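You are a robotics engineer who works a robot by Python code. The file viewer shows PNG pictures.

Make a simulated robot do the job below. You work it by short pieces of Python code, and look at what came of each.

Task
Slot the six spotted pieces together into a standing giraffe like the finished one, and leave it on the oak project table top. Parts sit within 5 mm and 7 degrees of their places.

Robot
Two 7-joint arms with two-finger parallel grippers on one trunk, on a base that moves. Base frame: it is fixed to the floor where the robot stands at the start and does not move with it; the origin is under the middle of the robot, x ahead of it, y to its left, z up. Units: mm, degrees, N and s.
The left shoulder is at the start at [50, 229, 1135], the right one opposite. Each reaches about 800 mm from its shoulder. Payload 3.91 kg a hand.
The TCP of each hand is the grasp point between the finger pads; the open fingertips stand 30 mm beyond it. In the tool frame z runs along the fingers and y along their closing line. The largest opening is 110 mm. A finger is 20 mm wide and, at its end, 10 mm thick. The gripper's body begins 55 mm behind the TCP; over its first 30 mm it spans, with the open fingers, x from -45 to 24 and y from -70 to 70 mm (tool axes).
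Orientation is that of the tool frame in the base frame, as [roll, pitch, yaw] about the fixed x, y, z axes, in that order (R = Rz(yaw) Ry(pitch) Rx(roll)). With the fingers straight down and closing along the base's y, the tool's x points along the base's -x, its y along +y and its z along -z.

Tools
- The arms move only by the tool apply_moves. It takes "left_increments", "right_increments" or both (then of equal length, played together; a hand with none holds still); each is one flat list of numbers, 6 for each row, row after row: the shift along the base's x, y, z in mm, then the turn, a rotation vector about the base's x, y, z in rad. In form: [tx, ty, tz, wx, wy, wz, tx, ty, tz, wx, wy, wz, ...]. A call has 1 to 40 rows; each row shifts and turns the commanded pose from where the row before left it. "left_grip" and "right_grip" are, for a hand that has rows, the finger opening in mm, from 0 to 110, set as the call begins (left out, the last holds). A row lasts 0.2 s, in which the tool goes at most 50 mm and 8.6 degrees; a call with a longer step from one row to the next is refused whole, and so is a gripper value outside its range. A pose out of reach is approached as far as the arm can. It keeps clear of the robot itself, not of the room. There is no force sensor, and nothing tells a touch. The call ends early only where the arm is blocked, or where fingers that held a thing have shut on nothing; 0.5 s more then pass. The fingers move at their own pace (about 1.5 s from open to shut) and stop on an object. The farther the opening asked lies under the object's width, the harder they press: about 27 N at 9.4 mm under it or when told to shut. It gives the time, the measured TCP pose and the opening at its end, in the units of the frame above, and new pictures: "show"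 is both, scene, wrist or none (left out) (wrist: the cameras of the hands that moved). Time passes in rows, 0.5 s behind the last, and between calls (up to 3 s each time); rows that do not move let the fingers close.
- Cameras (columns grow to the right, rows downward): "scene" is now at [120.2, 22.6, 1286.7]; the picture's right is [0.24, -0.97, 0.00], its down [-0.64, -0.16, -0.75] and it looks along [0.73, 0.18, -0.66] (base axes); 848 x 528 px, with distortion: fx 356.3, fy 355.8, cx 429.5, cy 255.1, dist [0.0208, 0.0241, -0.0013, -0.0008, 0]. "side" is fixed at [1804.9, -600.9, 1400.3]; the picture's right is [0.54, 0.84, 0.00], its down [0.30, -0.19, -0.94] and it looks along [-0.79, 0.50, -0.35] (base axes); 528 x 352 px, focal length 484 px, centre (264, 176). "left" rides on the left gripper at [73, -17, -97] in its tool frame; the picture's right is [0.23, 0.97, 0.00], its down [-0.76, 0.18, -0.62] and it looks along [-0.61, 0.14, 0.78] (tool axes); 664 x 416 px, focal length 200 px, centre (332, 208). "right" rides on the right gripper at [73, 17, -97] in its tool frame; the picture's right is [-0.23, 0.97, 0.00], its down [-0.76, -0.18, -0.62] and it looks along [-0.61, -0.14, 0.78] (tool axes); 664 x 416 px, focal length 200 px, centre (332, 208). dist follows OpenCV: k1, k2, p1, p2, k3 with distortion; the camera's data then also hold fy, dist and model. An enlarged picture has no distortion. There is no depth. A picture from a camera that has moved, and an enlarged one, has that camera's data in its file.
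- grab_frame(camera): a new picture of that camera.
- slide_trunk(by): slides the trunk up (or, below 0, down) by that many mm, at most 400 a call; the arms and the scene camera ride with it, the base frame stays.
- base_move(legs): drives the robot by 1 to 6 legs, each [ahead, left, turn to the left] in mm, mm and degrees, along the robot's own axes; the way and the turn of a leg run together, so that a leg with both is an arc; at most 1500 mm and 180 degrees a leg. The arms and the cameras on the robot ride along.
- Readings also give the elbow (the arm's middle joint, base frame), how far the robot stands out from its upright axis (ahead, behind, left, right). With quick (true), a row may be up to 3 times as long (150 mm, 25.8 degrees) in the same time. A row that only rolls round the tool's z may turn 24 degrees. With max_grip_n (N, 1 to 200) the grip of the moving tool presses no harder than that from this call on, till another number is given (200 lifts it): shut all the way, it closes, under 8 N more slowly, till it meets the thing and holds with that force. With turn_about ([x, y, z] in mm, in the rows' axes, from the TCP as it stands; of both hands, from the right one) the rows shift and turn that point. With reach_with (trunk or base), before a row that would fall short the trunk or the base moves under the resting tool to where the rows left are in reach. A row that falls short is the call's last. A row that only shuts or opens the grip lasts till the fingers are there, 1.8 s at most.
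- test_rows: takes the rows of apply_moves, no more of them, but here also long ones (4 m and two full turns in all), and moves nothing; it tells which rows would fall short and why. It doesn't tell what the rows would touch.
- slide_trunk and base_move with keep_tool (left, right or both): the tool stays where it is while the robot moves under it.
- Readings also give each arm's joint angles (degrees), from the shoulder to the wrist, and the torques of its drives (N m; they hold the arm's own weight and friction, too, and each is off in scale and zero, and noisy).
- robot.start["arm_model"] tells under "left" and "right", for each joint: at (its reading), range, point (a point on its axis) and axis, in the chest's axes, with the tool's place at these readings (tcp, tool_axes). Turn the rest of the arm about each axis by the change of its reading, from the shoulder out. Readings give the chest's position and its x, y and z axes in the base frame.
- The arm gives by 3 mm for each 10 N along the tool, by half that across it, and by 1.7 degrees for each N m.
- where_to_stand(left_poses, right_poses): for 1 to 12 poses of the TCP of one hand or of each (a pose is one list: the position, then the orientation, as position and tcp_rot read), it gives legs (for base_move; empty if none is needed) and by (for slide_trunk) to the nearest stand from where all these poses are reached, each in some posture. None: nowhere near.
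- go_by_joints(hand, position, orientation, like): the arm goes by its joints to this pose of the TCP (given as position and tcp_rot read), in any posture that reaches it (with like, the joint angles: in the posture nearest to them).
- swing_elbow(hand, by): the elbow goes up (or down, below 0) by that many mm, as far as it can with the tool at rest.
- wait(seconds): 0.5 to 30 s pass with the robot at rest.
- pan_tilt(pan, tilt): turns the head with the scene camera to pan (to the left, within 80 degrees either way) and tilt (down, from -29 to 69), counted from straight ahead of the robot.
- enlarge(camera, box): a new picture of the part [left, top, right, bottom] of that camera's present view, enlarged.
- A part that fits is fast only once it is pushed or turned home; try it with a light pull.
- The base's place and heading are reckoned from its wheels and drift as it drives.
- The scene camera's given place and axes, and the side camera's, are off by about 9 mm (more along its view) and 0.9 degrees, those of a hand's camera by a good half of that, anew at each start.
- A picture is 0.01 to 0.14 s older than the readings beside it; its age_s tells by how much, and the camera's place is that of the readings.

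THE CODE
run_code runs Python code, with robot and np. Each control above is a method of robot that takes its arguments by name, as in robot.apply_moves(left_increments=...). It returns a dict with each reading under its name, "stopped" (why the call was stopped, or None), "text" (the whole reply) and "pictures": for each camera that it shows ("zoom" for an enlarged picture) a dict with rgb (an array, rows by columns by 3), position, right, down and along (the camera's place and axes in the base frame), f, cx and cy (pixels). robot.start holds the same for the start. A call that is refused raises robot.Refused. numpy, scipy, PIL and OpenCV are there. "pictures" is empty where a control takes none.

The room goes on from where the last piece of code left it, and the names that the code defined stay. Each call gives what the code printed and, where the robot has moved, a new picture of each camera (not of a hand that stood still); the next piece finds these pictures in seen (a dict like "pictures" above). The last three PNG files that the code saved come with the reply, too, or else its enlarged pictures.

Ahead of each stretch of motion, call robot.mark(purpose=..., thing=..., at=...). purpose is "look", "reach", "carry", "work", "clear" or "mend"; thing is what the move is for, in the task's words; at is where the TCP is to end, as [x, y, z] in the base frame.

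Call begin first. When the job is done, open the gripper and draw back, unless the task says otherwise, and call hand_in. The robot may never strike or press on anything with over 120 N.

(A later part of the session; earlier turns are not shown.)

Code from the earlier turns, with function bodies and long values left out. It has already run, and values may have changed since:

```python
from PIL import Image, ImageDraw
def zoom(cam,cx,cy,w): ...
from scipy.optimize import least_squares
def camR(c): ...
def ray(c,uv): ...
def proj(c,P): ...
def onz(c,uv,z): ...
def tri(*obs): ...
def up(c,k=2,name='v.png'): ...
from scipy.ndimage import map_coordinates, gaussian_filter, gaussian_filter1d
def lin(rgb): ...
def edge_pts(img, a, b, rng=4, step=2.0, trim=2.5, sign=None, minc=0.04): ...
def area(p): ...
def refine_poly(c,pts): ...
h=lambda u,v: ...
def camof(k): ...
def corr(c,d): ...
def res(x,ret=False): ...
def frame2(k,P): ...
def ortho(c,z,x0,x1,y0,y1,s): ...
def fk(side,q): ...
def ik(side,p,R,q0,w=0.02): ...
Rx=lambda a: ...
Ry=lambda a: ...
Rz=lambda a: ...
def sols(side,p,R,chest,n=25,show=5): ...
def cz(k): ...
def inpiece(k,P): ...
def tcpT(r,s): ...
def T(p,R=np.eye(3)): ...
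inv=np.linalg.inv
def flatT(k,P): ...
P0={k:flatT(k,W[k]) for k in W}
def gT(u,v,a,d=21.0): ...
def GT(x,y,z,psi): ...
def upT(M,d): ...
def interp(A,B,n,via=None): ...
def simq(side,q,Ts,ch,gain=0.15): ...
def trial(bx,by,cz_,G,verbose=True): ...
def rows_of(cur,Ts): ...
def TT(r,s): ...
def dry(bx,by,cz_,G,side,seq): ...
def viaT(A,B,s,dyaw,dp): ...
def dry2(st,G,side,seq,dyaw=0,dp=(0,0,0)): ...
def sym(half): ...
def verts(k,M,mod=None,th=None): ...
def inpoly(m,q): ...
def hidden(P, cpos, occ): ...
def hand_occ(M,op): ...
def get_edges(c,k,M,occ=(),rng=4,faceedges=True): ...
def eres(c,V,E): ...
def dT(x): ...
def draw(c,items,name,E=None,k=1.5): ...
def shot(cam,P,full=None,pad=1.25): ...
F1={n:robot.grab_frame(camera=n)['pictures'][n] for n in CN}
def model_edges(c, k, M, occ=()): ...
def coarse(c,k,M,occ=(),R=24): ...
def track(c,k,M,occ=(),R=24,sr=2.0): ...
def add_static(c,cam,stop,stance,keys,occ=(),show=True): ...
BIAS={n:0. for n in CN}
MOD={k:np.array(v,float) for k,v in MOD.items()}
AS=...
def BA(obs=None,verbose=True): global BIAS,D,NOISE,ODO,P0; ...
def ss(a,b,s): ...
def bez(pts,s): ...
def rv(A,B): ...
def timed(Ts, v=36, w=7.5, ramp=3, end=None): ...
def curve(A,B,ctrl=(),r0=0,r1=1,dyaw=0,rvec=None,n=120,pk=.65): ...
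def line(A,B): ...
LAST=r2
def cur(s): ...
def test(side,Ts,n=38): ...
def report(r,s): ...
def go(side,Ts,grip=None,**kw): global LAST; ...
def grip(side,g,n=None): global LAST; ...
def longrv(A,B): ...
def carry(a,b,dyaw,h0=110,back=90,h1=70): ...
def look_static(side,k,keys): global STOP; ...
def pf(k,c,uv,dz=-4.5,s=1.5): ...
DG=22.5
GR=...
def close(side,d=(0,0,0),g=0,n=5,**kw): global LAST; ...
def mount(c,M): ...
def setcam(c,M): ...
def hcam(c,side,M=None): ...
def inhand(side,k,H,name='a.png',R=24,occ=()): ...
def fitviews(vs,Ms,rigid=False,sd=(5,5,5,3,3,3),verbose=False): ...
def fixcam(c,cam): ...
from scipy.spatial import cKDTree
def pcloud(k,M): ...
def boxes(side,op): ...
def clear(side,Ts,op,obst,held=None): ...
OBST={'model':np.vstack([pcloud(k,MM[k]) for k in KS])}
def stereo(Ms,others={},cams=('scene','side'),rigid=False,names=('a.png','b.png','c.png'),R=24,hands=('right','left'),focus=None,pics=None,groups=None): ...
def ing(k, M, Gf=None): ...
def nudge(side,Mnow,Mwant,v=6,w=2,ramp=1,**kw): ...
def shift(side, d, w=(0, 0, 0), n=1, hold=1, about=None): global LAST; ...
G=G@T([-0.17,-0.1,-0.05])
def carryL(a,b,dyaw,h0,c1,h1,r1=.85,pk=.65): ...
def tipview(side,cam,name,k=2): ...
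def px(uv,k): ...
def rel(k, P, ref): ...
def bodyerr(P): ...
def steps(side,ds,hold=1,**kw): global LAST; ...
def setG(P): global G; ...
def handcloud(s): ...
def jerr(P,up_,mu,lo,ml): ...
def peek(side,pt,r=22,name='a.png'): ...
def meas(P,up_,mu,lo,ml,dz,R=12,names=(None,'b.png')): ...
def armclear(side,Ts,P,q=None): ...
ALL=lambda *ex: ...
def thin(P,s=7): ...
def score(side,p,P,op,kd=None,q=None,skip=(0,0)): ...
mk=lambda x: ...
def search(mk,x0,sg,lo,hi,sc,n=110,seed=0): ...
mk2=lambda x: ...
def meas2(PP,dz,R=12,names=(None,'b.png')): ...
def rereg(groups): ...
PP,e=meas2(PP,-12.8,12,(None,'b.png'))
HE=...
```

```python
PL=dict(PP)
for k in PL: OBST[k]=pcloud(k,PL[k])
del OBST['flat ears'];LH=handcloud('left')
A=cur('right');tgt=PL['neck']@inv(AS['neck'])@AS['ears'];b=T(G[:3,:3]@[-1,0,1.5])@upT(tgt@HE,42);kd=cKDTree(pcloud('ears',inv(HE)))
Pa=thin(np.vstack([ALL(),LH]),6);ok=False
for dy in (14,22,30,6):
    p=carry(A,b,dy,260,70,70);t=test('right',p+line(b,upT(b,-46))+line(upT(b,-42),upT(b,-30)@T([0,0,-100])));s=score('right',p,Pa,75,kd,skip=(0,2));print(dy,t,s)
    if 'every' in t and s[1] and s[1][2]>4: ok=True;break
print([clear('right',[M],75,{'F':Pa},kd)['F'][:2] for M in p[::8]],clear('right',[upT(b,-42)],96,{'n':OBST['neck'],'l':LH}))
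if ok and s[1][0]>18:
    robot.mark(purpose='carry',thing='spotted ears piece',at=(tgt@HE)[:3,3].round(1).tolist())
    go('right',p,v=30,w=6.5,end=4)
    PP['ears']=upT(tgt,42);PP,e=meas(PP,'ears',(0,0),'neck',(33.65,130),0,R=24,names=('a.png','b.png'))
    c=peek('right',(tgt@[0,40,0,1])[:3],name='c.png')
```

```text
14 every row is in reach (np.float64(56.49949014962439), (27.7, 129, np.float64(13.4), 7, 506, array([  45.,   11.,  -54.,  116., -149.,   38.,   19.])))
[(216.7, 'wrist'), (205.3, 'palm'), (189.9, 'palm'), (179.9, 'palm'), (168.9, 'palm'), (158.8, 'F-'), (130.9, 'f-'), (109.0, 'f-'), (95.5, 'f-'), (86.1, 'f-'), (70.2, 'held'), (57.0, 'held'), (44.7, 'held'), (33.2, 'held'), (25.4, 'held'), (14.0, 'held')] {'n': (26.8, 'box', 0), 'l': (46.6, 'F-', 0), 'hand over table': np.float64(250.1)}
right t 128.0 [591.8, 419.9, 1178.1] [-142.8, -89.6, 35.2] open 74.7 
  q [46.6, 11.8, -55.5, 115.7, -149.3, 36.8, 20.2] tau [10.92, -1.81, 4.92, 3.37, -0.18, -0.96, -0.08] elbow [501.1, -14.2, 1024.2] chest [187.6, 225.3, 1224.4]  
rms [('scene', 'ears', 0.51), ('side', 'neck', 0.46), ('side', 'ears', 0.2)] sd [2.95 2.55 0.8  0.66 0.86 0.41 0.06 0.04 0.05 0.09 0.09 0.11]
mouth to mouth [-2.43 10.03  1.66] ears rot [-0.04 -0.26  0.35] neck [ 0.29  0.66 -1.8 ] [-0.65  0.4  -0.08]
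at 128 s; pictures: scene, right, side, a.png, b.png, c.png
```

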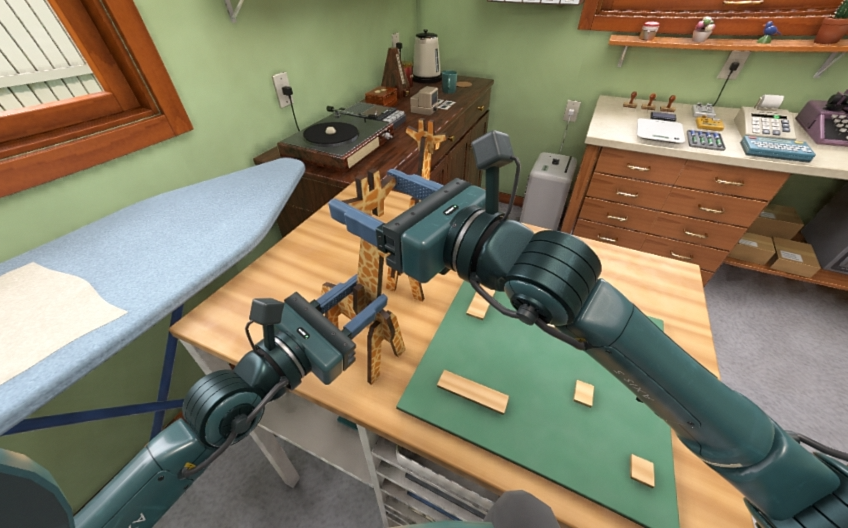

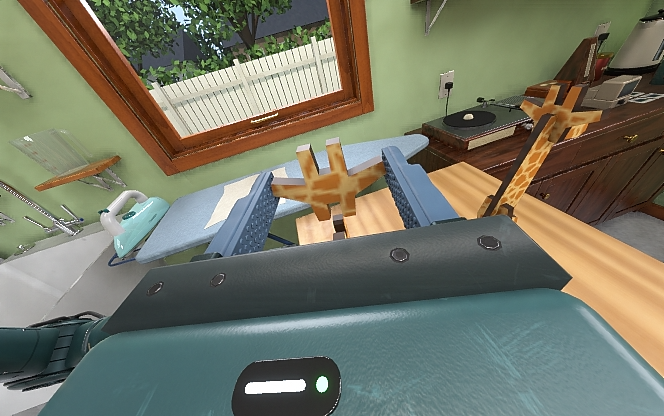

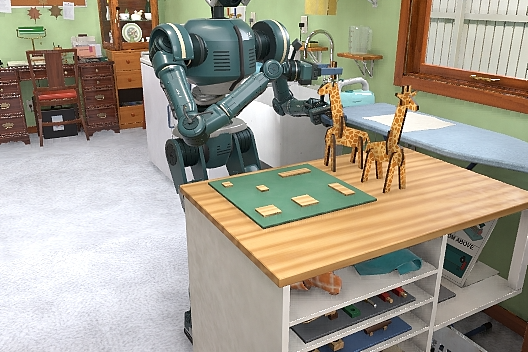

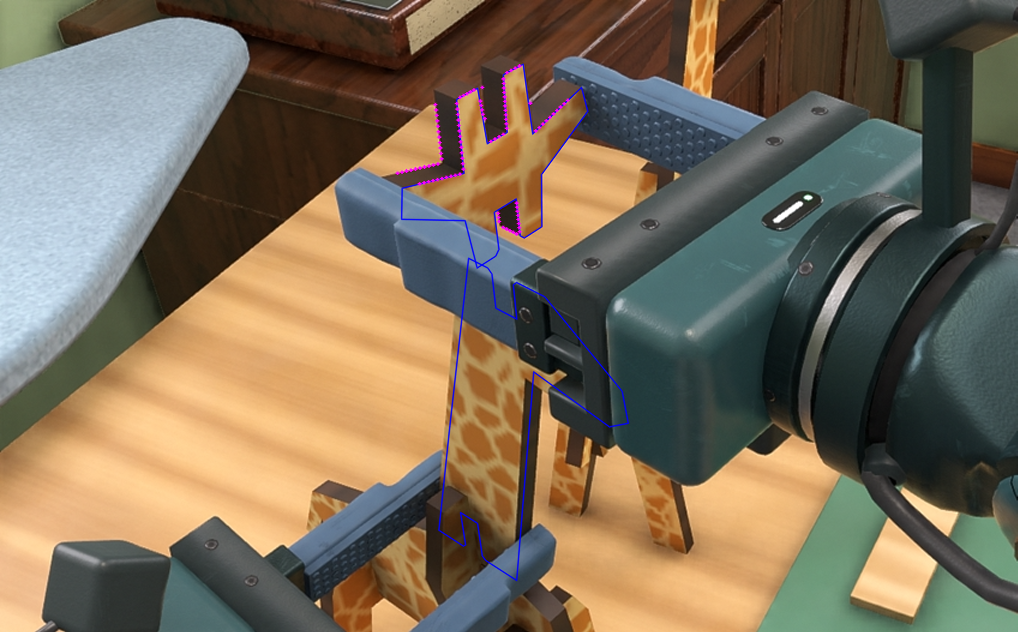

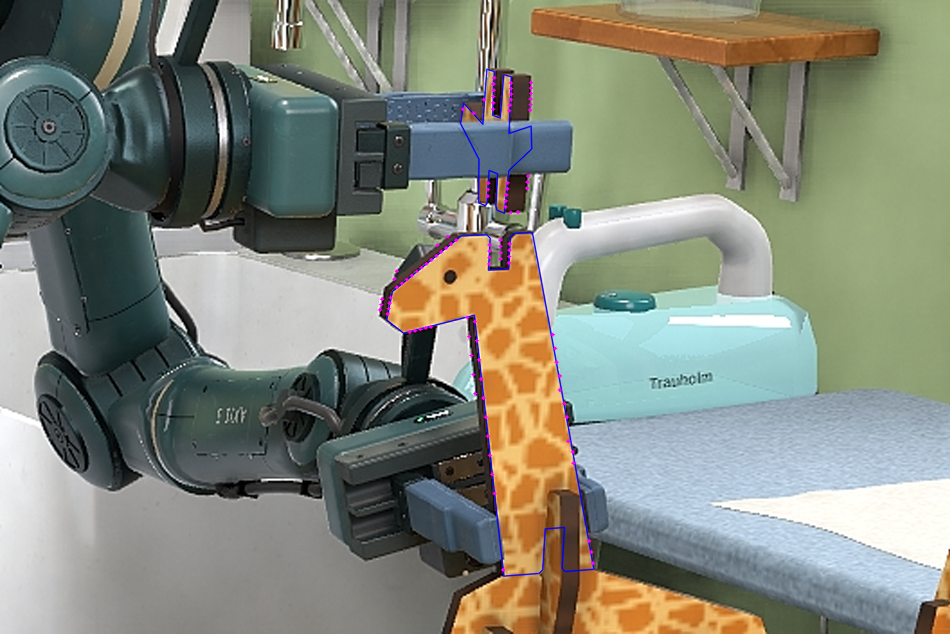

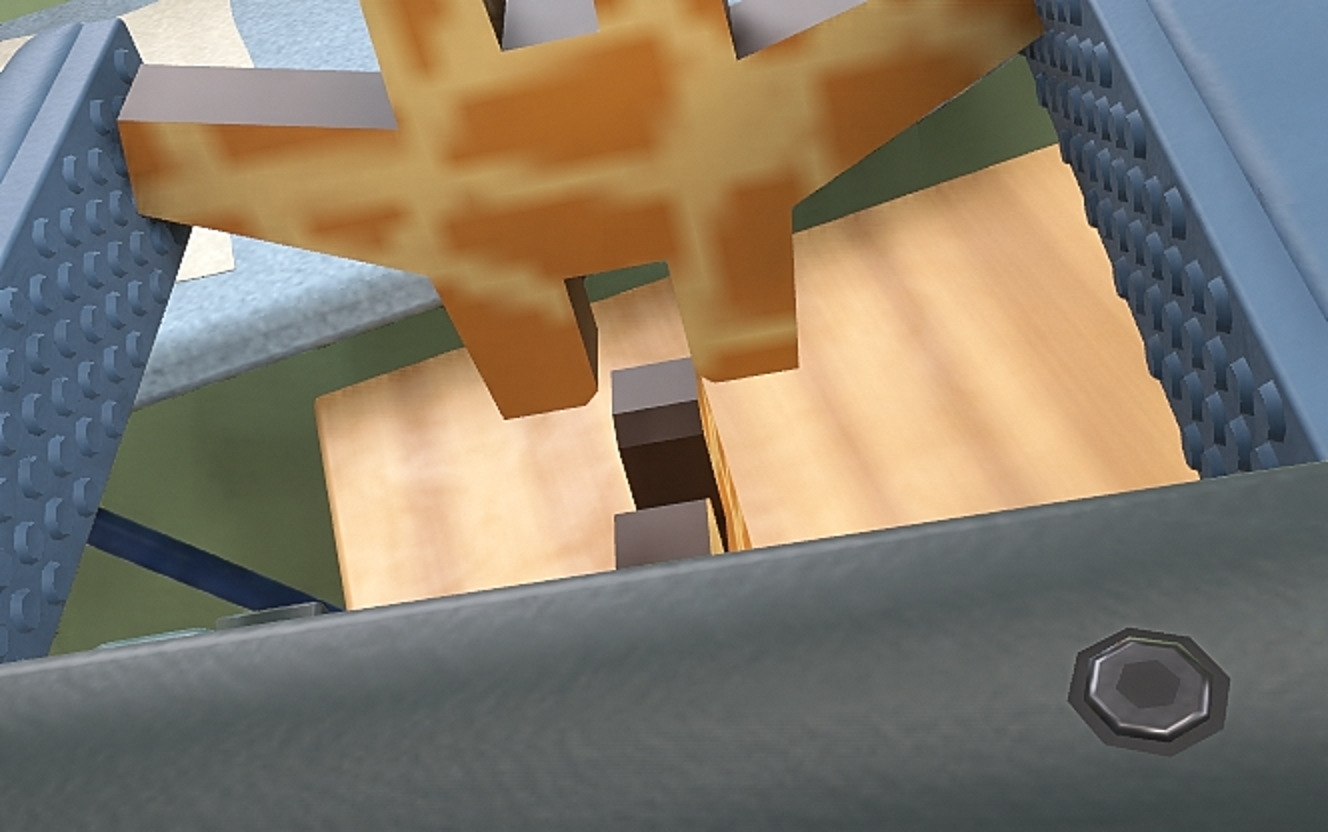

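```python
def edges_any(c,k,M,pairs,occ,rng=4):
    V=verts(k,M);rgb=c['rgb'].astype(float)/255;res=[]
    for i,j in pairs:
        a,b=proj(c,V[[i,j]]);L=np.linalg.norm(b-a)
        if L<9: continue
        t=(b-a)/L;n=np.array([-t[1],t[0]]);s=np.linspace(3.5,L-3.5,10);o=np.arange(-rng-1,rng+1.01,.25);P=a+s[:,None,None]*t+o[None,:,None]*n
        g=np.sqrt(sum(gaussian_filter1d(map_coordinates(rgb[...,ch],[P[...,1],P[...,0]],order=1,mode='nearest'),3,axis=1,order=1)**2 for ch in range(3)))*4
        ii=g.argmax(1);ok=(g.max(1)>.04)&(ii>3)&(ii<len(o)-4)&~hidden(V[i]+(s/L)[:,None]*(V[j]-V[i]),c['position'],list(occ)+[(MOD[k],4.5,M)])
        Q=a+s[:,None]*t+o[ii][:,None]*n;ok&=(Q>2).all(1)&(Q<np.array(rgb.shape[1::-1])-3).all(1)
        res+=[(i,j,*q) for q in Q[ok]]
    return np.array(res).reshape(-1,4)
BIAS['none']=0.
def meas3(PP,d,name='a.png'):
    Me=T(G[:3,:3]@np.array(d,float))@PP['ears'];Mn=PP['neck'];Nn=len(MOD['neck'])
    oc=hand_occ(Me@HE,LAST['right_opening'])[:3]
    cs=fixcam(shot('side',np.vstack([verts('ears',Me),verts('neck',Mn)[2:14]]),F1['side']),'side')
    Me=stereo({'ears':Me},{'neck':Mn},R=14,names=(None,None),pics=[(fixcam(shot('scene',verts('ears',Me),F1['scene']),'scene'),'scene'),(cs,'side')])['ears']
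    oc=hand_occ(Me@HE,LAST['right_opening'])[:3]
    raw=shot('right',(cur('right')@inv(HE)@np.array([[x,y,z,1] for x in(-30,30) for y in(-15,35) for z in(-10,10)]).T).T[:,:3],None,1.0)
    ch=hcam(raw,'right',Me@HE);Mx=Me;pe=[(0,1),(1,2),(3,4),(4,5),(7,8),(11,12),(13,14),(14,15),(15,16),(17,18),(18,19),(21,0)]
    for rg in(5,3): Ee=edges_any(ch,'ears',Mx,pe,oc+[(MOD['neck'],4.9,Mn)],rg);Mx=fitviews([(ch,'none','ears',Ee)],{'ears':Mx},sd=(.4,.4,.4,.4,.4,.4))['ears']
    ch=setcam(ch,Me@inv(Mx)@T(ch['position'],camR(ch)))
    pn=[(2,2+Nn),(3,3+Nn),(8,8+Nn),(9,9+Nn),(2,3),(3,4),(4,5),(8,9),(9,10),(2+Nn,3+Nn),(8+Nn,9+Nn),(9+Nn,10+Nn),(4+Nn,5+Nn)];oe=oc+[(MOD['ears'],4.8,Me)]
    for rg in(8,5,2.5):
        Eh=edges_any(ch,'neck',Mn,pn,oe,rg);Es=get_edges(cs,'neck',Mn,oe,min(rg,3.5))
        Mn=fitviews([(ch,'none','neck',Eh),(cs,'side','neck',Es)],{'neck':Mn},sd=(2,2,2,.1,.1,.2),verbose=rg==2.5)['neck']
    if name: draw(ch,[],name,np.r_[Ee,Eh])
    P={**PP,'ears':Me,'neck':Mn};return P,jerr(P,'ears',(0,0),'neck',(33.65,130))
PP['neck']=PL['neck'];PP,e=meas3(PP,(0,0,0))
```

```text
rms [('scene', 'ears', 0.55), ('side', 'ears', 0.18)] sd [0.03 0.02 0.03 0.05 0.06 0.06]
rms [('none', 'neck', 0.8), ('side', 'neck', 0.36)] sd [0.21 0.16 0.08 0.16 0.19 0.15]
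mouth to mouth [-0.86 10.64 -1.33] ears rot [ 0.03 -0.3   0.28] neck [-0.96 -0.03  1.29] [-0.86 -0.29  0.09]
at 128 s; pictures: a.png
```

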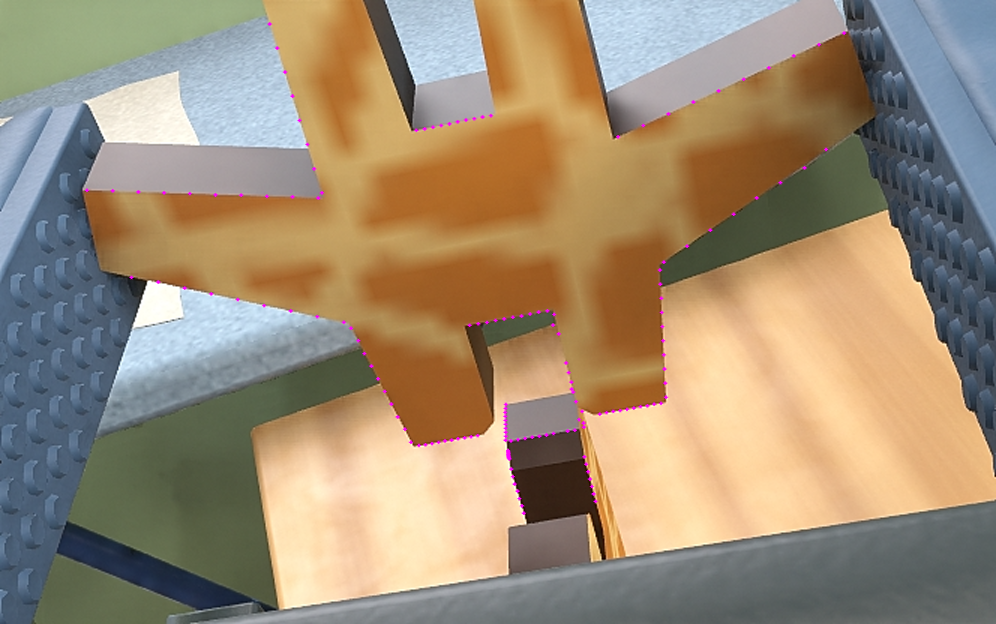

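```python
def meas3(PP,d,name='a.png'):
    Me=T(G[:3,:3]@np.array(d,float))@PP['ears'];Mn=PP['neck'];Nn=len(MOD['neck'])
    cs=fixcam(shot('side',np.vstack([verts('ears',Me),verts('neck',Mn)[2:14]]),F1['side']),'side')
    Me=stereo({'ears':Me},{'neck':Mn},R=14,names=(None,'b.png'),pics=[(fixcam(shot('scene',verts('ears',Me),F1['scene']),'scene'),'scene'),(cs,'side')])['ears']
    oc=hand_occ(Me@HE,LAST['right_opening'])[:3]
    raw=shot('right',(cur('right')@inv(HE)@np.array([[x,y,z,1] for x in(-30,30) for y in(-15,35) for z in(-10,10)]).T).T[:,:3],None,1.0)
    ch=hcam(raw,'right',Me@HE);Mx=Me;pe=[(0,1),(1,2),(3,4),(4,5),(7,8),(11,12),(13,14),(14,15),(15,16),(17,18),(18,19),(21,0)]
    for rg in(5,3): Ee=edges_any(ch,'ears',Mx,pe,oc+[(MOD['neck'],4.9,Mn)],rg);Mx=fitviews([(ch,'none','ears',Ee)],{'ears':Mx},sd=(.3,.3,.3,.2,.2,.2))['ears']
    print('slip',(inv(Me)@Mx)[:3,3],np.degrees(rv(Me,Mx)))
    ch=setcam(ch,Me@inv(Mx)@T(ch['position'],camR(ch)))
    pn=[(2,2+Nn),(3,3+Nn),(8,8+Nn),(2,3),(4,5),(8,9),(2+Nn,3+Nn),(8+Nn,9+Nn)];oe=oc[:2]+[(MOD['ears'],4.5,Me)]
    for rg in(8,5,2.5):
        Eh=edges_any(ch,'neck',Mn,pn,oe,rg);Es=get_edges(cs,'neck',Mn,oc+oe,min(rg,3.5));Es=Es[(Es[:,:2]%Nn>=2).all(1)&(Es[:,:2]%Nn<=13).all(1)]
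        Mn=fitviews([(ch,'none','neck',Eh),(cs,'side','neck',Es)],{'neck':Mn},sd=(2,2,2,.003,.003,.003),verbose=rg==2.5)['neck']
    if name: draw(ch,[('neck',Mn)],name,np.r_[Ee,Eh])
    P={**PP,'ears':Me,'neck':Mn};return P,jerr(P,'ears',(0,0),'neck',(33.65,130))
PP['neck']=PL['neck'];PP,e=meas3(PP,(0,0,0))
```

```text
rms [('scene', 'ears', 0.56), ('side', 'ears', 0.18)] sd [0.03 0.02 0.03 0.05 0.06 0.06]
slip [0.01 0.11 0.11] [0.13 0.   0.03]
rms [('none', 'neck', 0.94), ('side', 'neck', 0.65)] sd [0.02 0.04 0.04 0.   0.   0.  ]
mouth to mouth [-1.59 11.26 -1.43] ears rot [ 0.03 -0.31  0.28] neck [-0.04 -0.71  0.01] [-0.23 -0.2   0.17]
at 128 s; pictures: b.png, a.png
```

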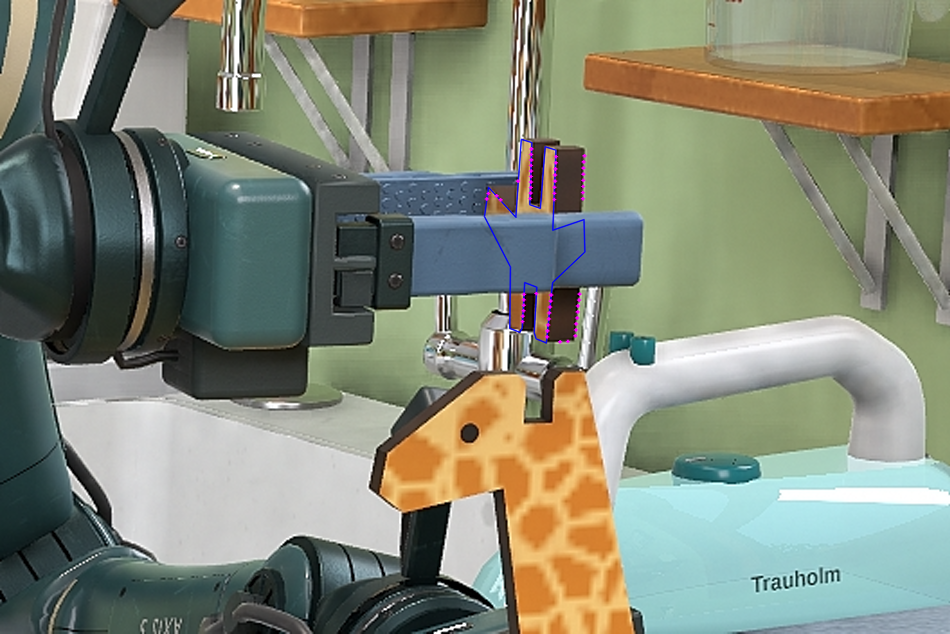

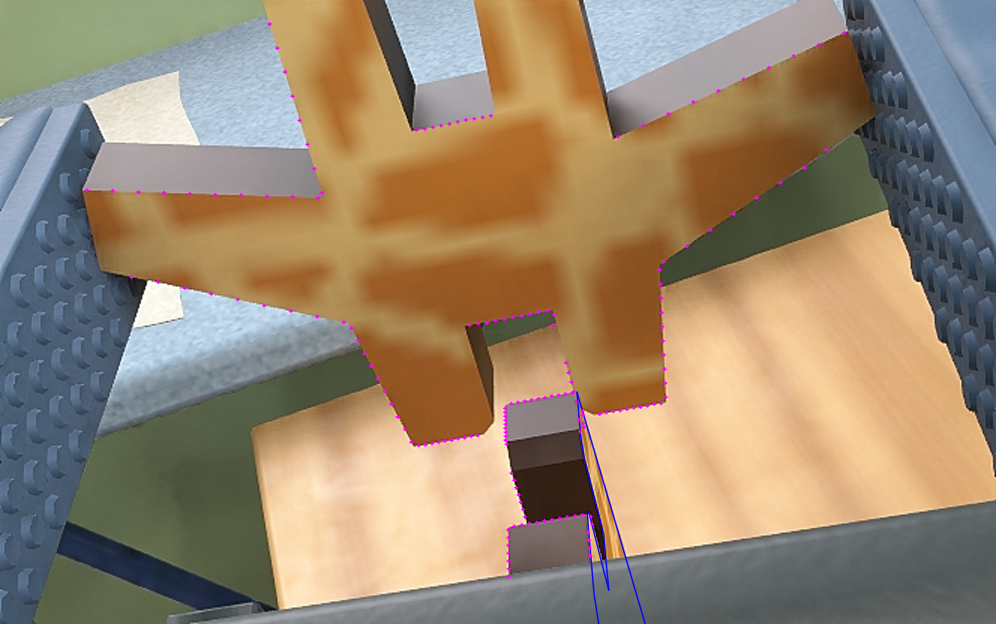

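```python
Me=PP['ears'];Nn=len(MOD['neck']);cc=hcam(c,'right',Me@HE)
f2=lambda P:((proj(cc,P)+.5)*2-.5).round(0).tolist()
print('ears',f2(verts('ears',Me)[[0,15,19,18,3,4]]),'seen (504,419),(798,368),(564,279),(668,262),(119,120),(398,129)')
print('neck',f2(verts('neck',PP['neck'])[[2,2+Nn,3,3+Nn,4,4+Nn,8,8+Nn]]),'seen (611,372),(690,358),(613,414),(697,400),(620,447),(703,433),(615,515),(707,500)')
cs=fixcam(shot('side',np.vstack([verts('ears',Me),verts('neck',PP['neck'])[2:14]]),F1['side']),'side')
im=draw(cs,[('neck',PP['neck']),('ears',Me)],None,None,8);u,v=((proj(cs,(PP['neck']@[33.65,135,0,1])[:3])[0])*8).astype(int)
Image.fromarray(im[v-350:v+350,u-500:u+400]).save('a.png')
```

```text
ears [[504.0, 420.0], [799.0, 368.0], [563.0, 278.0], [666.0, 259.0], [116.0, 120.0], [398.0, 129.0]] seen (504,419),(798,368),(564,279),(668,262),(119,120),(398,129)
neck [[611.0, 371.0], [695.0, 356.0], [612.0, 425.0], [699.0, 410.0], [616.0, 447.0], [703.0, 432.0], [614.0, 513.0], [706.0, 497.0]] seen (611,372),(690,358),(613,414),(697,400),(620,447),(703,433),(615,515),(707,500)
at 128 s; pictures: a.png
```

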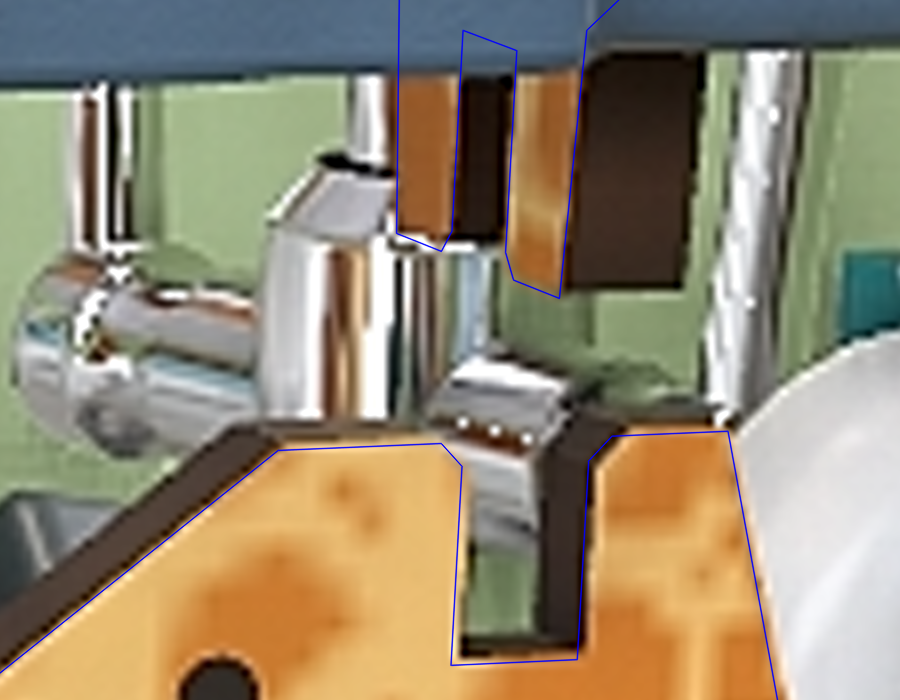

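```python
steps('right',[(1.0,-2.5,1.0),(1.0,-2.7,1.0),(0,-2.5,0)],hold=1)
PP,e=meas3(PP,(1.3,-7.7,1.4))
```

```text
right t 128.9 [588.5, 417.5, 1170.6] [-139.4, -89.5, 31.7] open 74.7 
  q [45.2, 12.5, -55.8, 116.3, -149.9, 36.1, 19.8] tau [10.83, -1.21, 5.03, 2.94, -0.09, -1.09, -0.16] elbow [494.7, -17.6, 1017.6] chest [187.6, 225.2, 1224.4]  
rms [('scene', 'ears', 0.22), ('side', 'ears', 0.17)] sd [0.03 0.02 0.03 0.04 0.04 0.05]
slip [0.02 0.06 0.04] [ 0.09 -0.01  0.03]
rms [('none', 'neck', 0.65), ('side', 'neck', 0.58)] sd [0.02 0.05 0.04 0.   0.   0.  ]
mouth to mouth [1.94 4.05 0.55] ears rot [-0.07 -0.24  0.36] neck [-0.1  -0.71  0.18] [-0.23 -0.2   0.17]
at 129 s; pictures: scene, right, side, b.png, a.png
```

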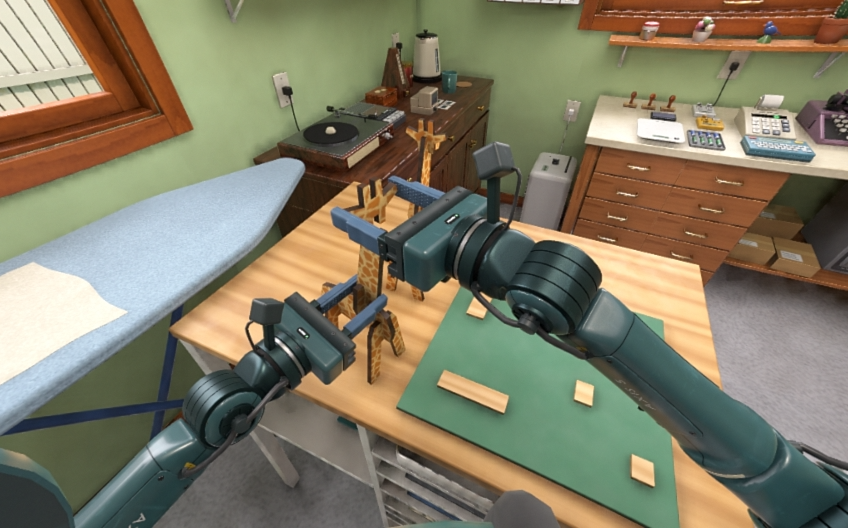

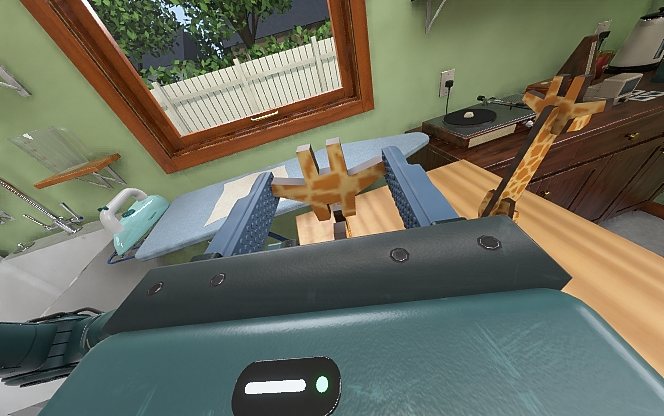

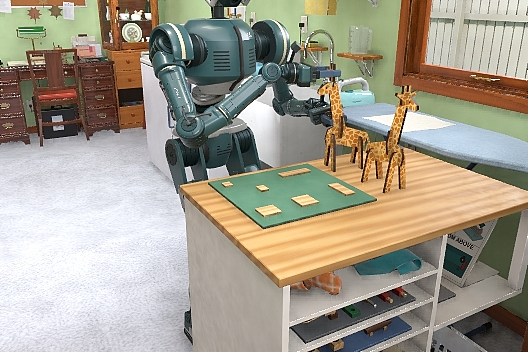

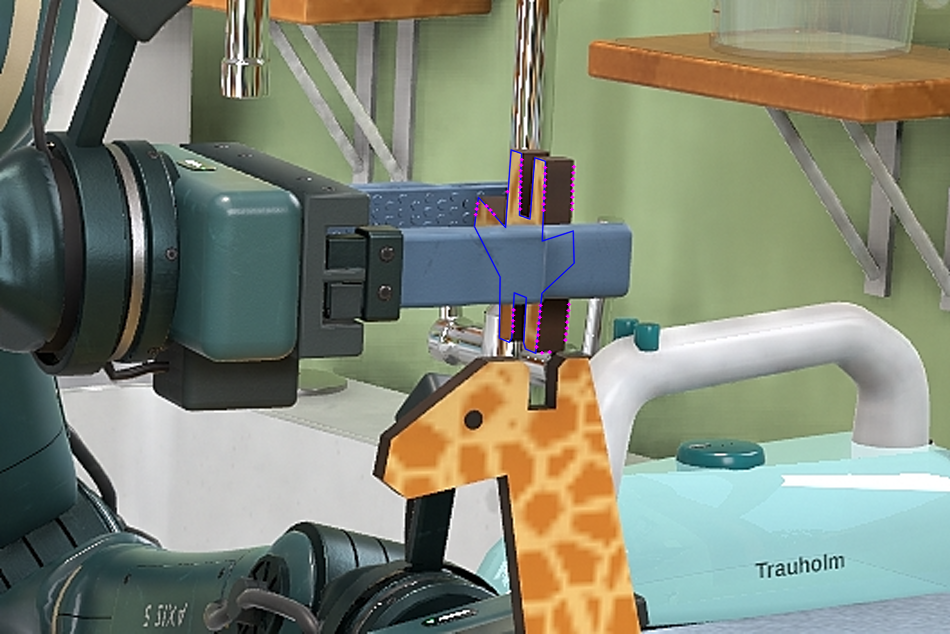

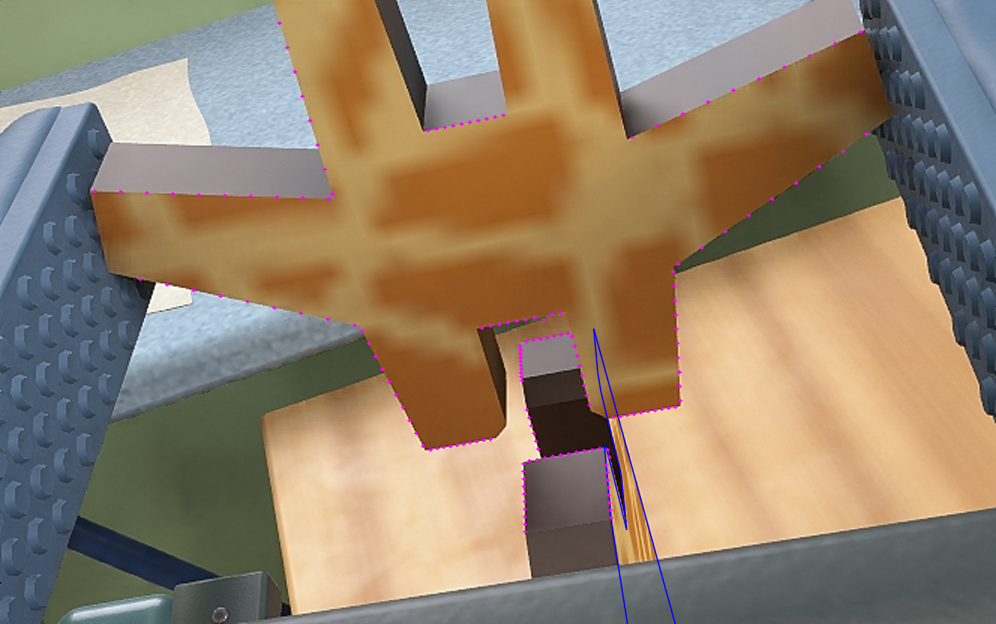

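```python
steps('right',[(-1.6,-0.8,-0.4),(0,-1.2,0)],hold=1)
PP,e=meas3(PP,(-1.6,-2,-0.4),None)
def sidecheck(PP):
    Me=PP['ears'];cs=fixcam(shot('side',np.vstack([verts('ears',Me),verts('neck',PP['neck'])[2:14]]),F1['side']),'side');oc=hand_occ(Me@HE,LAST['right_opening'])[:3];Q={}
    for k,o in(('ears','neck'),('neck','ears')):
        x=np.zeros(2);f=lambda x:T(G[:3,:2]@x)@PP[k]
        for rg in(3.5,2):
            E=get_edges(cs,k,f(x),oc+[(MOD[o],4.9,PP[o])],rg)
            x=least_squares(lambda x:(eres(cs,verts(k,f(x)),E)-BIAS['side'])/.3,x,loss='soft_l1').x
        Q[k]=f(x)
    print('side only:',end=' ');e=jerr(Q,'ears',(0,0),'neck',(33.65,130))
    im=draw(cs,Q.items(),None,None,6);u,v=((proj(cs,(PP['neck']@[33.65,135,0,1])[:3])[0])*6).astype(int)
    Image.fromarray(im[v-300:v+300,u-400:u+300]).save('b.png');return e
es=sidecheck(PP)
```

```text
right t 129.6 [590.5, 418.1, 1167.8] [-138.9, -89.5, 31.2] open 74.7 
  q [44.9, 12.4, -55.9, 116.0, -150.1, 35.8, 19.6] tau [10.26, -1.42, 5.01, 3.35, -0.21, -1.08, -0.15] elbow [493.7, -19.1, 1012.1] chest [187.6, 225.2, 1224.4]  
rms [('scene', 'ears', 0.23), ('side', 'ears', 0.36)] sd [0.03 0.02 0.03 0.04 0.04 0.05]
slip [-0.    0.07  0.08] [0.11 0.01 0.07]
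rms [('none', 'neck', 0.7), ('side', 'neck', 0.39)] sd [0.02 0.04 0.03 0.   0.   0.  ]
mouth to mouth [0.6  1.38 0.31] ears rot [-0.12 -0.21  0.39] neck [-0.28 -0.61  0.19] [-0.23 -0.2   0.17]
side only: mouth to mouth [0.92 0.79 0.31] ears rot [-0.12 -0.21  0.39] neck [-0.61 -0.36  0.19] [-0.23 -0.2   0.17]
at 130 s; pictures: scene, right, side, b.png
```

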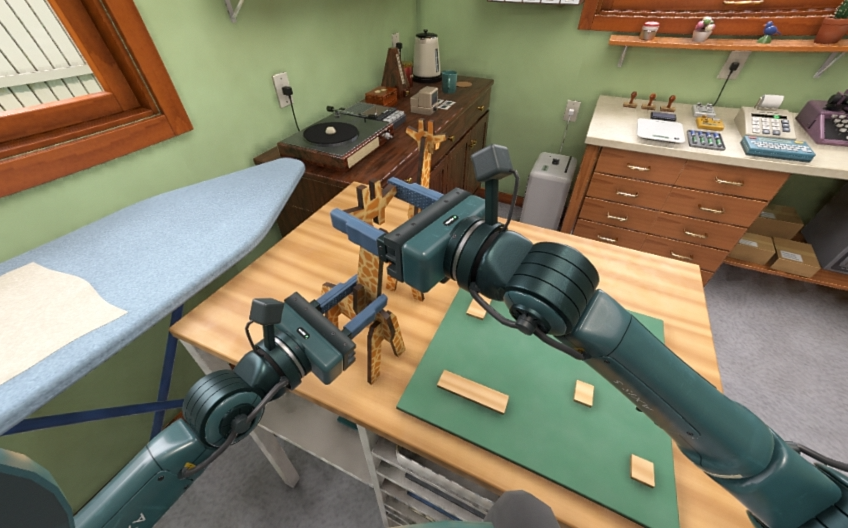

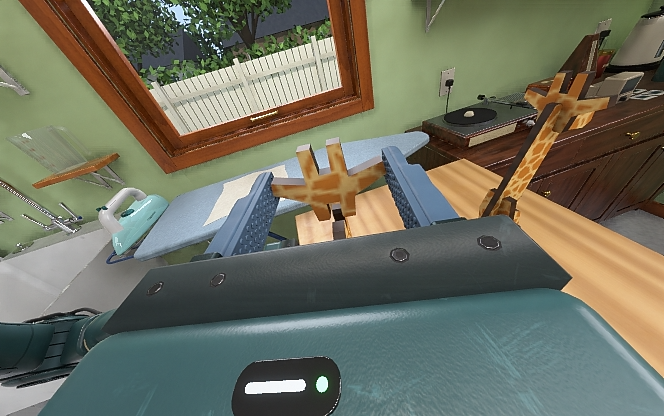

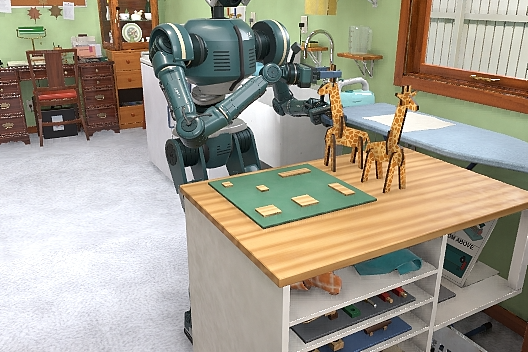

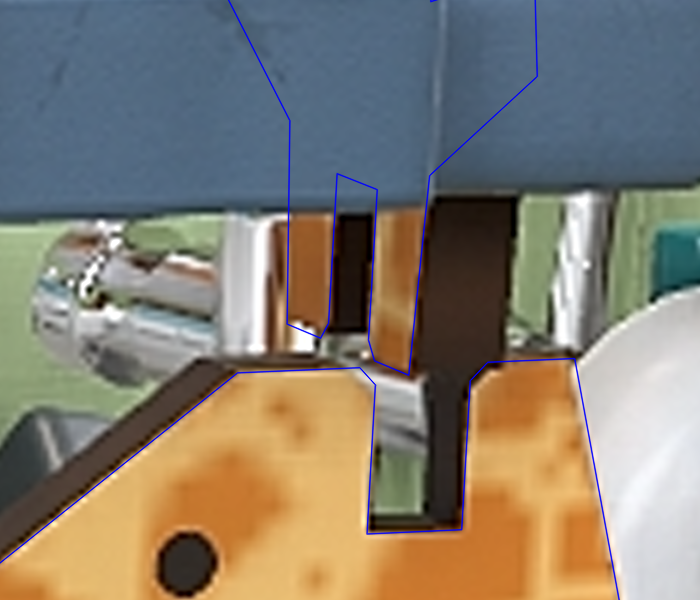

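```python
robot.mark(purpose='work',thing='spotted ears piece into the head',at=(tgt@HE)[:3,3].round(1).tolist())
steps('right',[(-0.65,-0.7,-0.2),(0,-1.5,0),(0,-2,0),(0,-3,0),(0,-3,0),(0,-2.3,0)],hold=1)
NK=PP['neck'].copy()
PP,e=meas3(PP,(-0.65,-12.5,-0.2),'a.png');es=sidecheck(PP)
```

```text
right t 131.1 [588.2, 419.6, 1156.3] [-140.1, -89.5, 32.6] open 74.7 
  q [43.5, 12.6, -56.5, 115.5, -150.8, 34.2, 18.8] tau [10.49, -1.65, 4.7, 3.24, -0.15, -1.05, -0.15] elbow [491.5, -21.8, 1009.6] chest [187.6, 225.2, 1224.4]  
rms [('scene', 'ears', 0.27), ('side', 'ears', 0.35)] sd [0.04 0.02 0.03 0.05 0.06 0.06]
slip [-0.    0.06  0.03] [ 0.1  -0.01  0.02]
rms [('none', 'neck', 0.43), ('side', 'neck', 0.58)] sd [0.02 0.05 0.04 0.   0.   0.  ]
mouth to mouth [ -0.27 -10.49   0.58] ears rot [ 0.02 -0.23  0.24] neck [-0.   -0.67  0.46] [-0.23 -0.2   0.17]
side only: mouth to mouth [  0.25 -10.84   0.58] ears rot [ 0.02 -0.23  0.24] neck [-0.54 -0.38  0.46] [-0.23 -0.2   0.17]
at 131 s; pictures: scene, right, side, a.png, b.png
```

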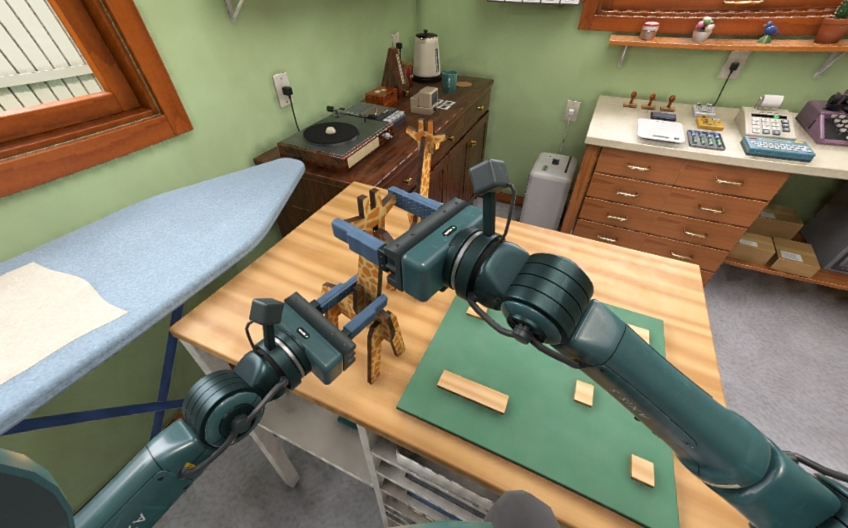

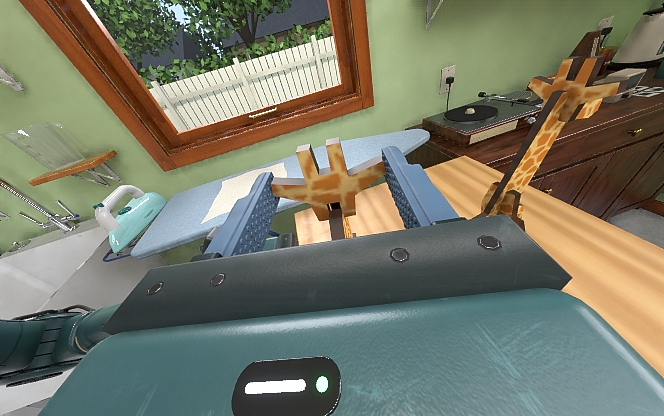

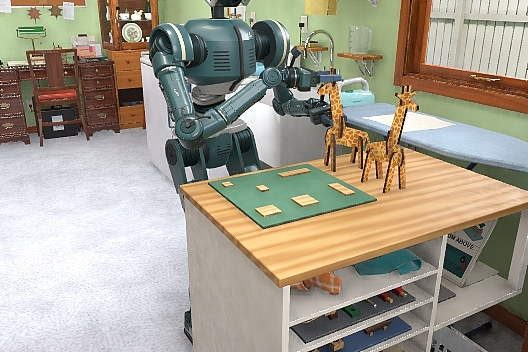

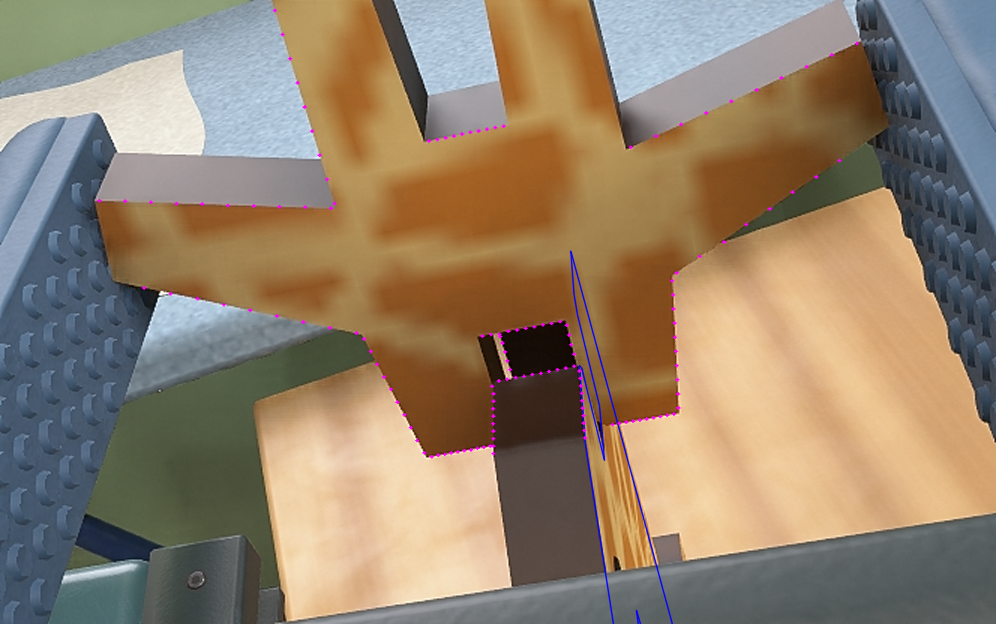

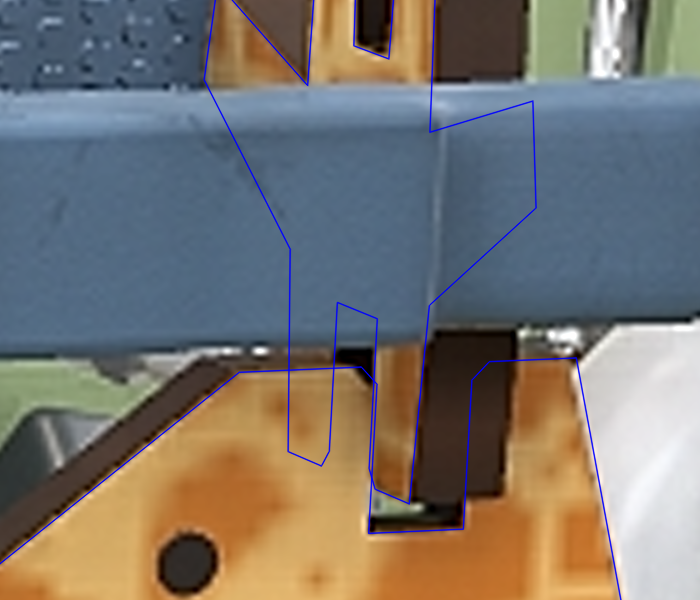

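```python
steps('right',[(-0.1,-1.5,-0.55),(0,-1.5,0),(0,-1.2,0),(0,-1.2,0),(0,-1.2,0),(0,-1.5,0),(0,-1.5,0)],hold=1)
PP,e=meas3(PP,(-0.1,-9,-0.5),'a.png');es=sidecheck(PP);print(LAST['left_joint torques'])
```

```text
right t 132.9 [588.2, 419.4, 1147.3] [-143.7, -89.5, 36.0] open 74.7 
  q [42.3, 13.0, -57.0, 114.9, -151.2, 32.9, 18.1] tau [10.79, -1.72, 4.71, 3.74, -0.11, -1.09, -0.09] elbow [485.8, -23.6, 1005.4] chest [187.6, 225.2, 1224.4]  
rms [('scene', 'ears', 0.23), ('side', 'ears', 0.3)] sd [0.04 0.03 0.03 0.06 0.07 0.07]
slip [0.   0.04 0.01] [ 0.09 -0.    0.04]
rms [('none', 'neck', 0.21), ('side', 'neck', 0.47)] sd [0.02 0.07 0.05 0.   0.   0.  ]
mouth to mouth [ -0.32 -20.61   0.11] ears rot [-0.07 -0.18  0.24] neck [-0.08 -0.75  0.58] [-0.23 -0.2   0.17]
side only: mouth to mouth [  0.25 -21.03   0.11] ears rot [-0.07 -0.18  0.24] neck [-0.66 -0.37  0.58] [-0.23 -0.2   0.17]
[0.58, 2.9, 2.05, 6.4, 0.14, -0.38, 0.14]
at 133 s; pictures: scene, right, side, a.png, b.png
```

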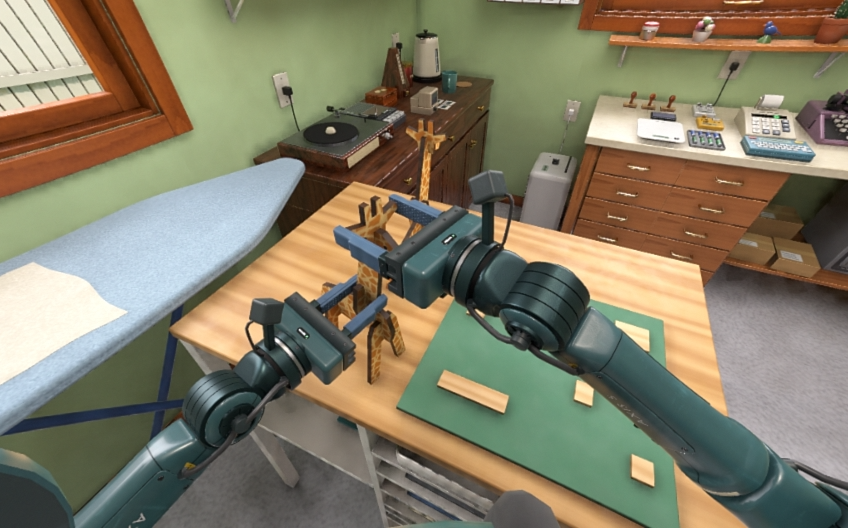

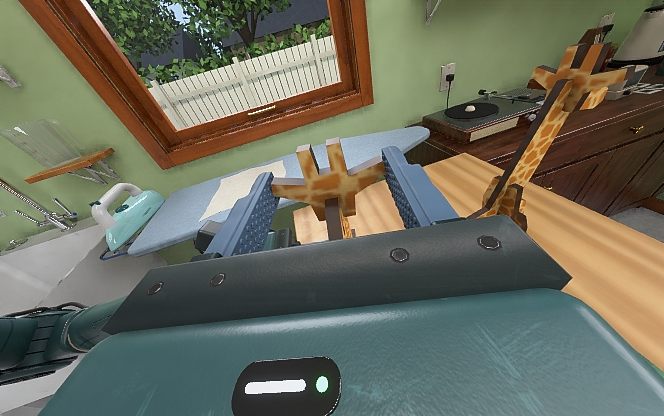

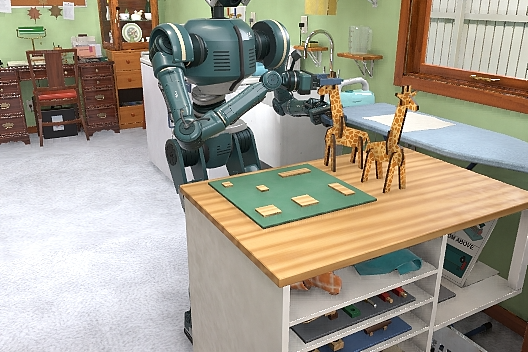

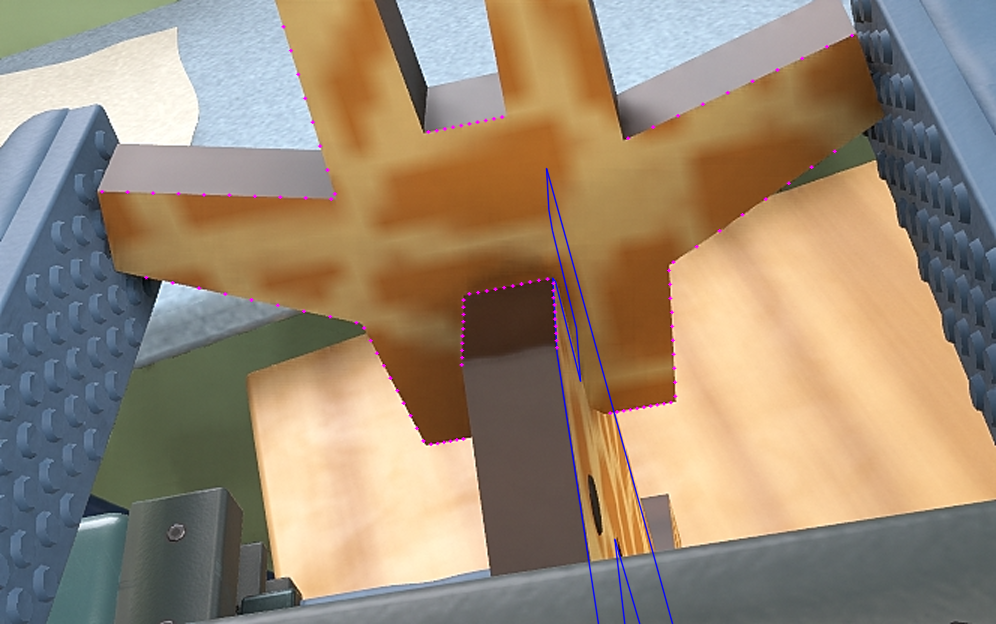

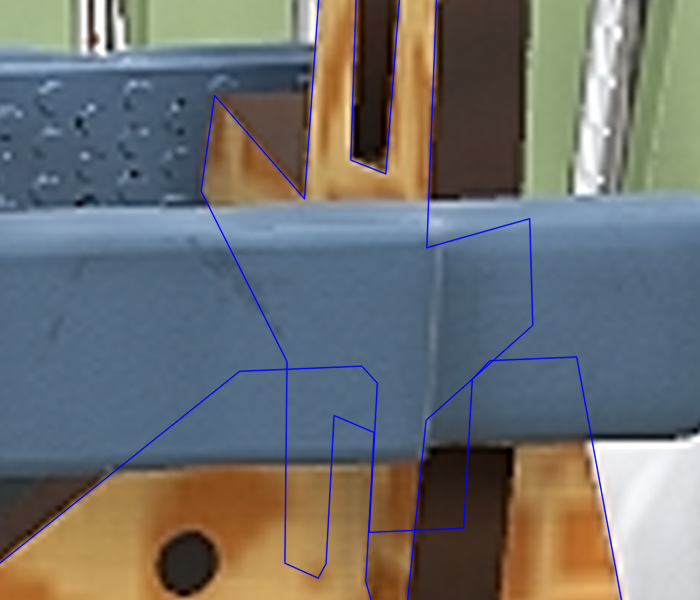

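```python
steps('right',[(0,-3,0),(0,-3.5,0),(0,-3,0),(0,-2.7,0),(0,0,0),(0,0,0),(0,2.4,0)],hold=1)
PP,e=meas3(PP,(0,-9,0),'a.png');es=sidecheck(PP)
OBST['ears']=pcloud('ears',PP['ears'])
A=cur('right');bR=T([0,-30,0])@A@T([0,0,-130]);pR=curve(A,bR,[(A@T([4,0,-80]))[:3,3]]);print(test('right',pR),clear('right',pR[::6],104,OBST))
AL=cur('left');bL=AL@T([0,0,-100]);bL=T([0,15,0])@bL;pL=curve(AL,bL,[(AL@T([0,0,-70]))[:3,3]]);print(test('left',pL),clear('left',pL[::6],62,OBST),armclear('left',pL[::12],ALL()))
```

```text
right t 134.8 [588.9, 419.6, 1137.1] [-129.2, -89.6, 21.5] open 74.7 
  q [41.2, 13.4, -57.3, 114.4, -151.4, 31.3, 17.2] tau [9.27, -1.09, 3.87, 3.17, -0.06, -0.55, -0.06] elbow [484.1, -24.9, 1003.7] chest [187.5, 225.1, 1224.3]  
rms [('scene', 'ears', 0.23), ('side', 'ears', 0.18)] sd [0.04 0.02 0.03 0.06 0.08 0.07]
slip [-0.    0.01 -0.02] [ 0.07 -0.01  0.  ]
rms [('none', 'neck', 0.32), ('side', 'neck', 0.53)] sd [0.02 0.1  0.07 0.   0.   0.  ]
mouth to mouth [ -0.05 -29.59  -0.02] ears rot [-0.1  -0.15  0.05] neck [-0.15 -1.    0.19] [-0.23 -0.2   0.17]
side only: mouth to mouth [  0.37 -29.99  -0.02] ears rot [-0.1  -0.15  0.05] neck [-0.57 -0.62  0.19] [-0.23 -0.2   0.17]
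every row is in reach {'model': (194.0, 'f+', 0), 'legR': (206.4, 'f+', 0), 'legF': (149.0, 'box', 0), 'body': (131.5, 'box', 0), 'con': (111.2, 'f+', 0), 'neck': (26.6, 'box', 0), 'ears': (11.1, 'f+', 0), 'hand over table': np.float64(251.0)}
every row is in reach {'model': (123.3, 'f-', 0), 'legR': (70.1, 'F-', 0), 'legF': (30.9, 'F+', 0), 'body': (13.4, 'f+', 1), 'con': (16.1, 'f-', 0), 'neck': (10.1, 'f-', 1), 'ears': (72.1, 'cam', 0), 'hand over table': np.float64(114.3)} (np.float64(143.1), 0, array([ -53.,   50.,    8.,  137., -116.,  -14.,  -40.]), array([  36.,  677., 1090.]), np.float64(0.0))
at 135 s; pictures: scene, right, side, a.png, b.png
```

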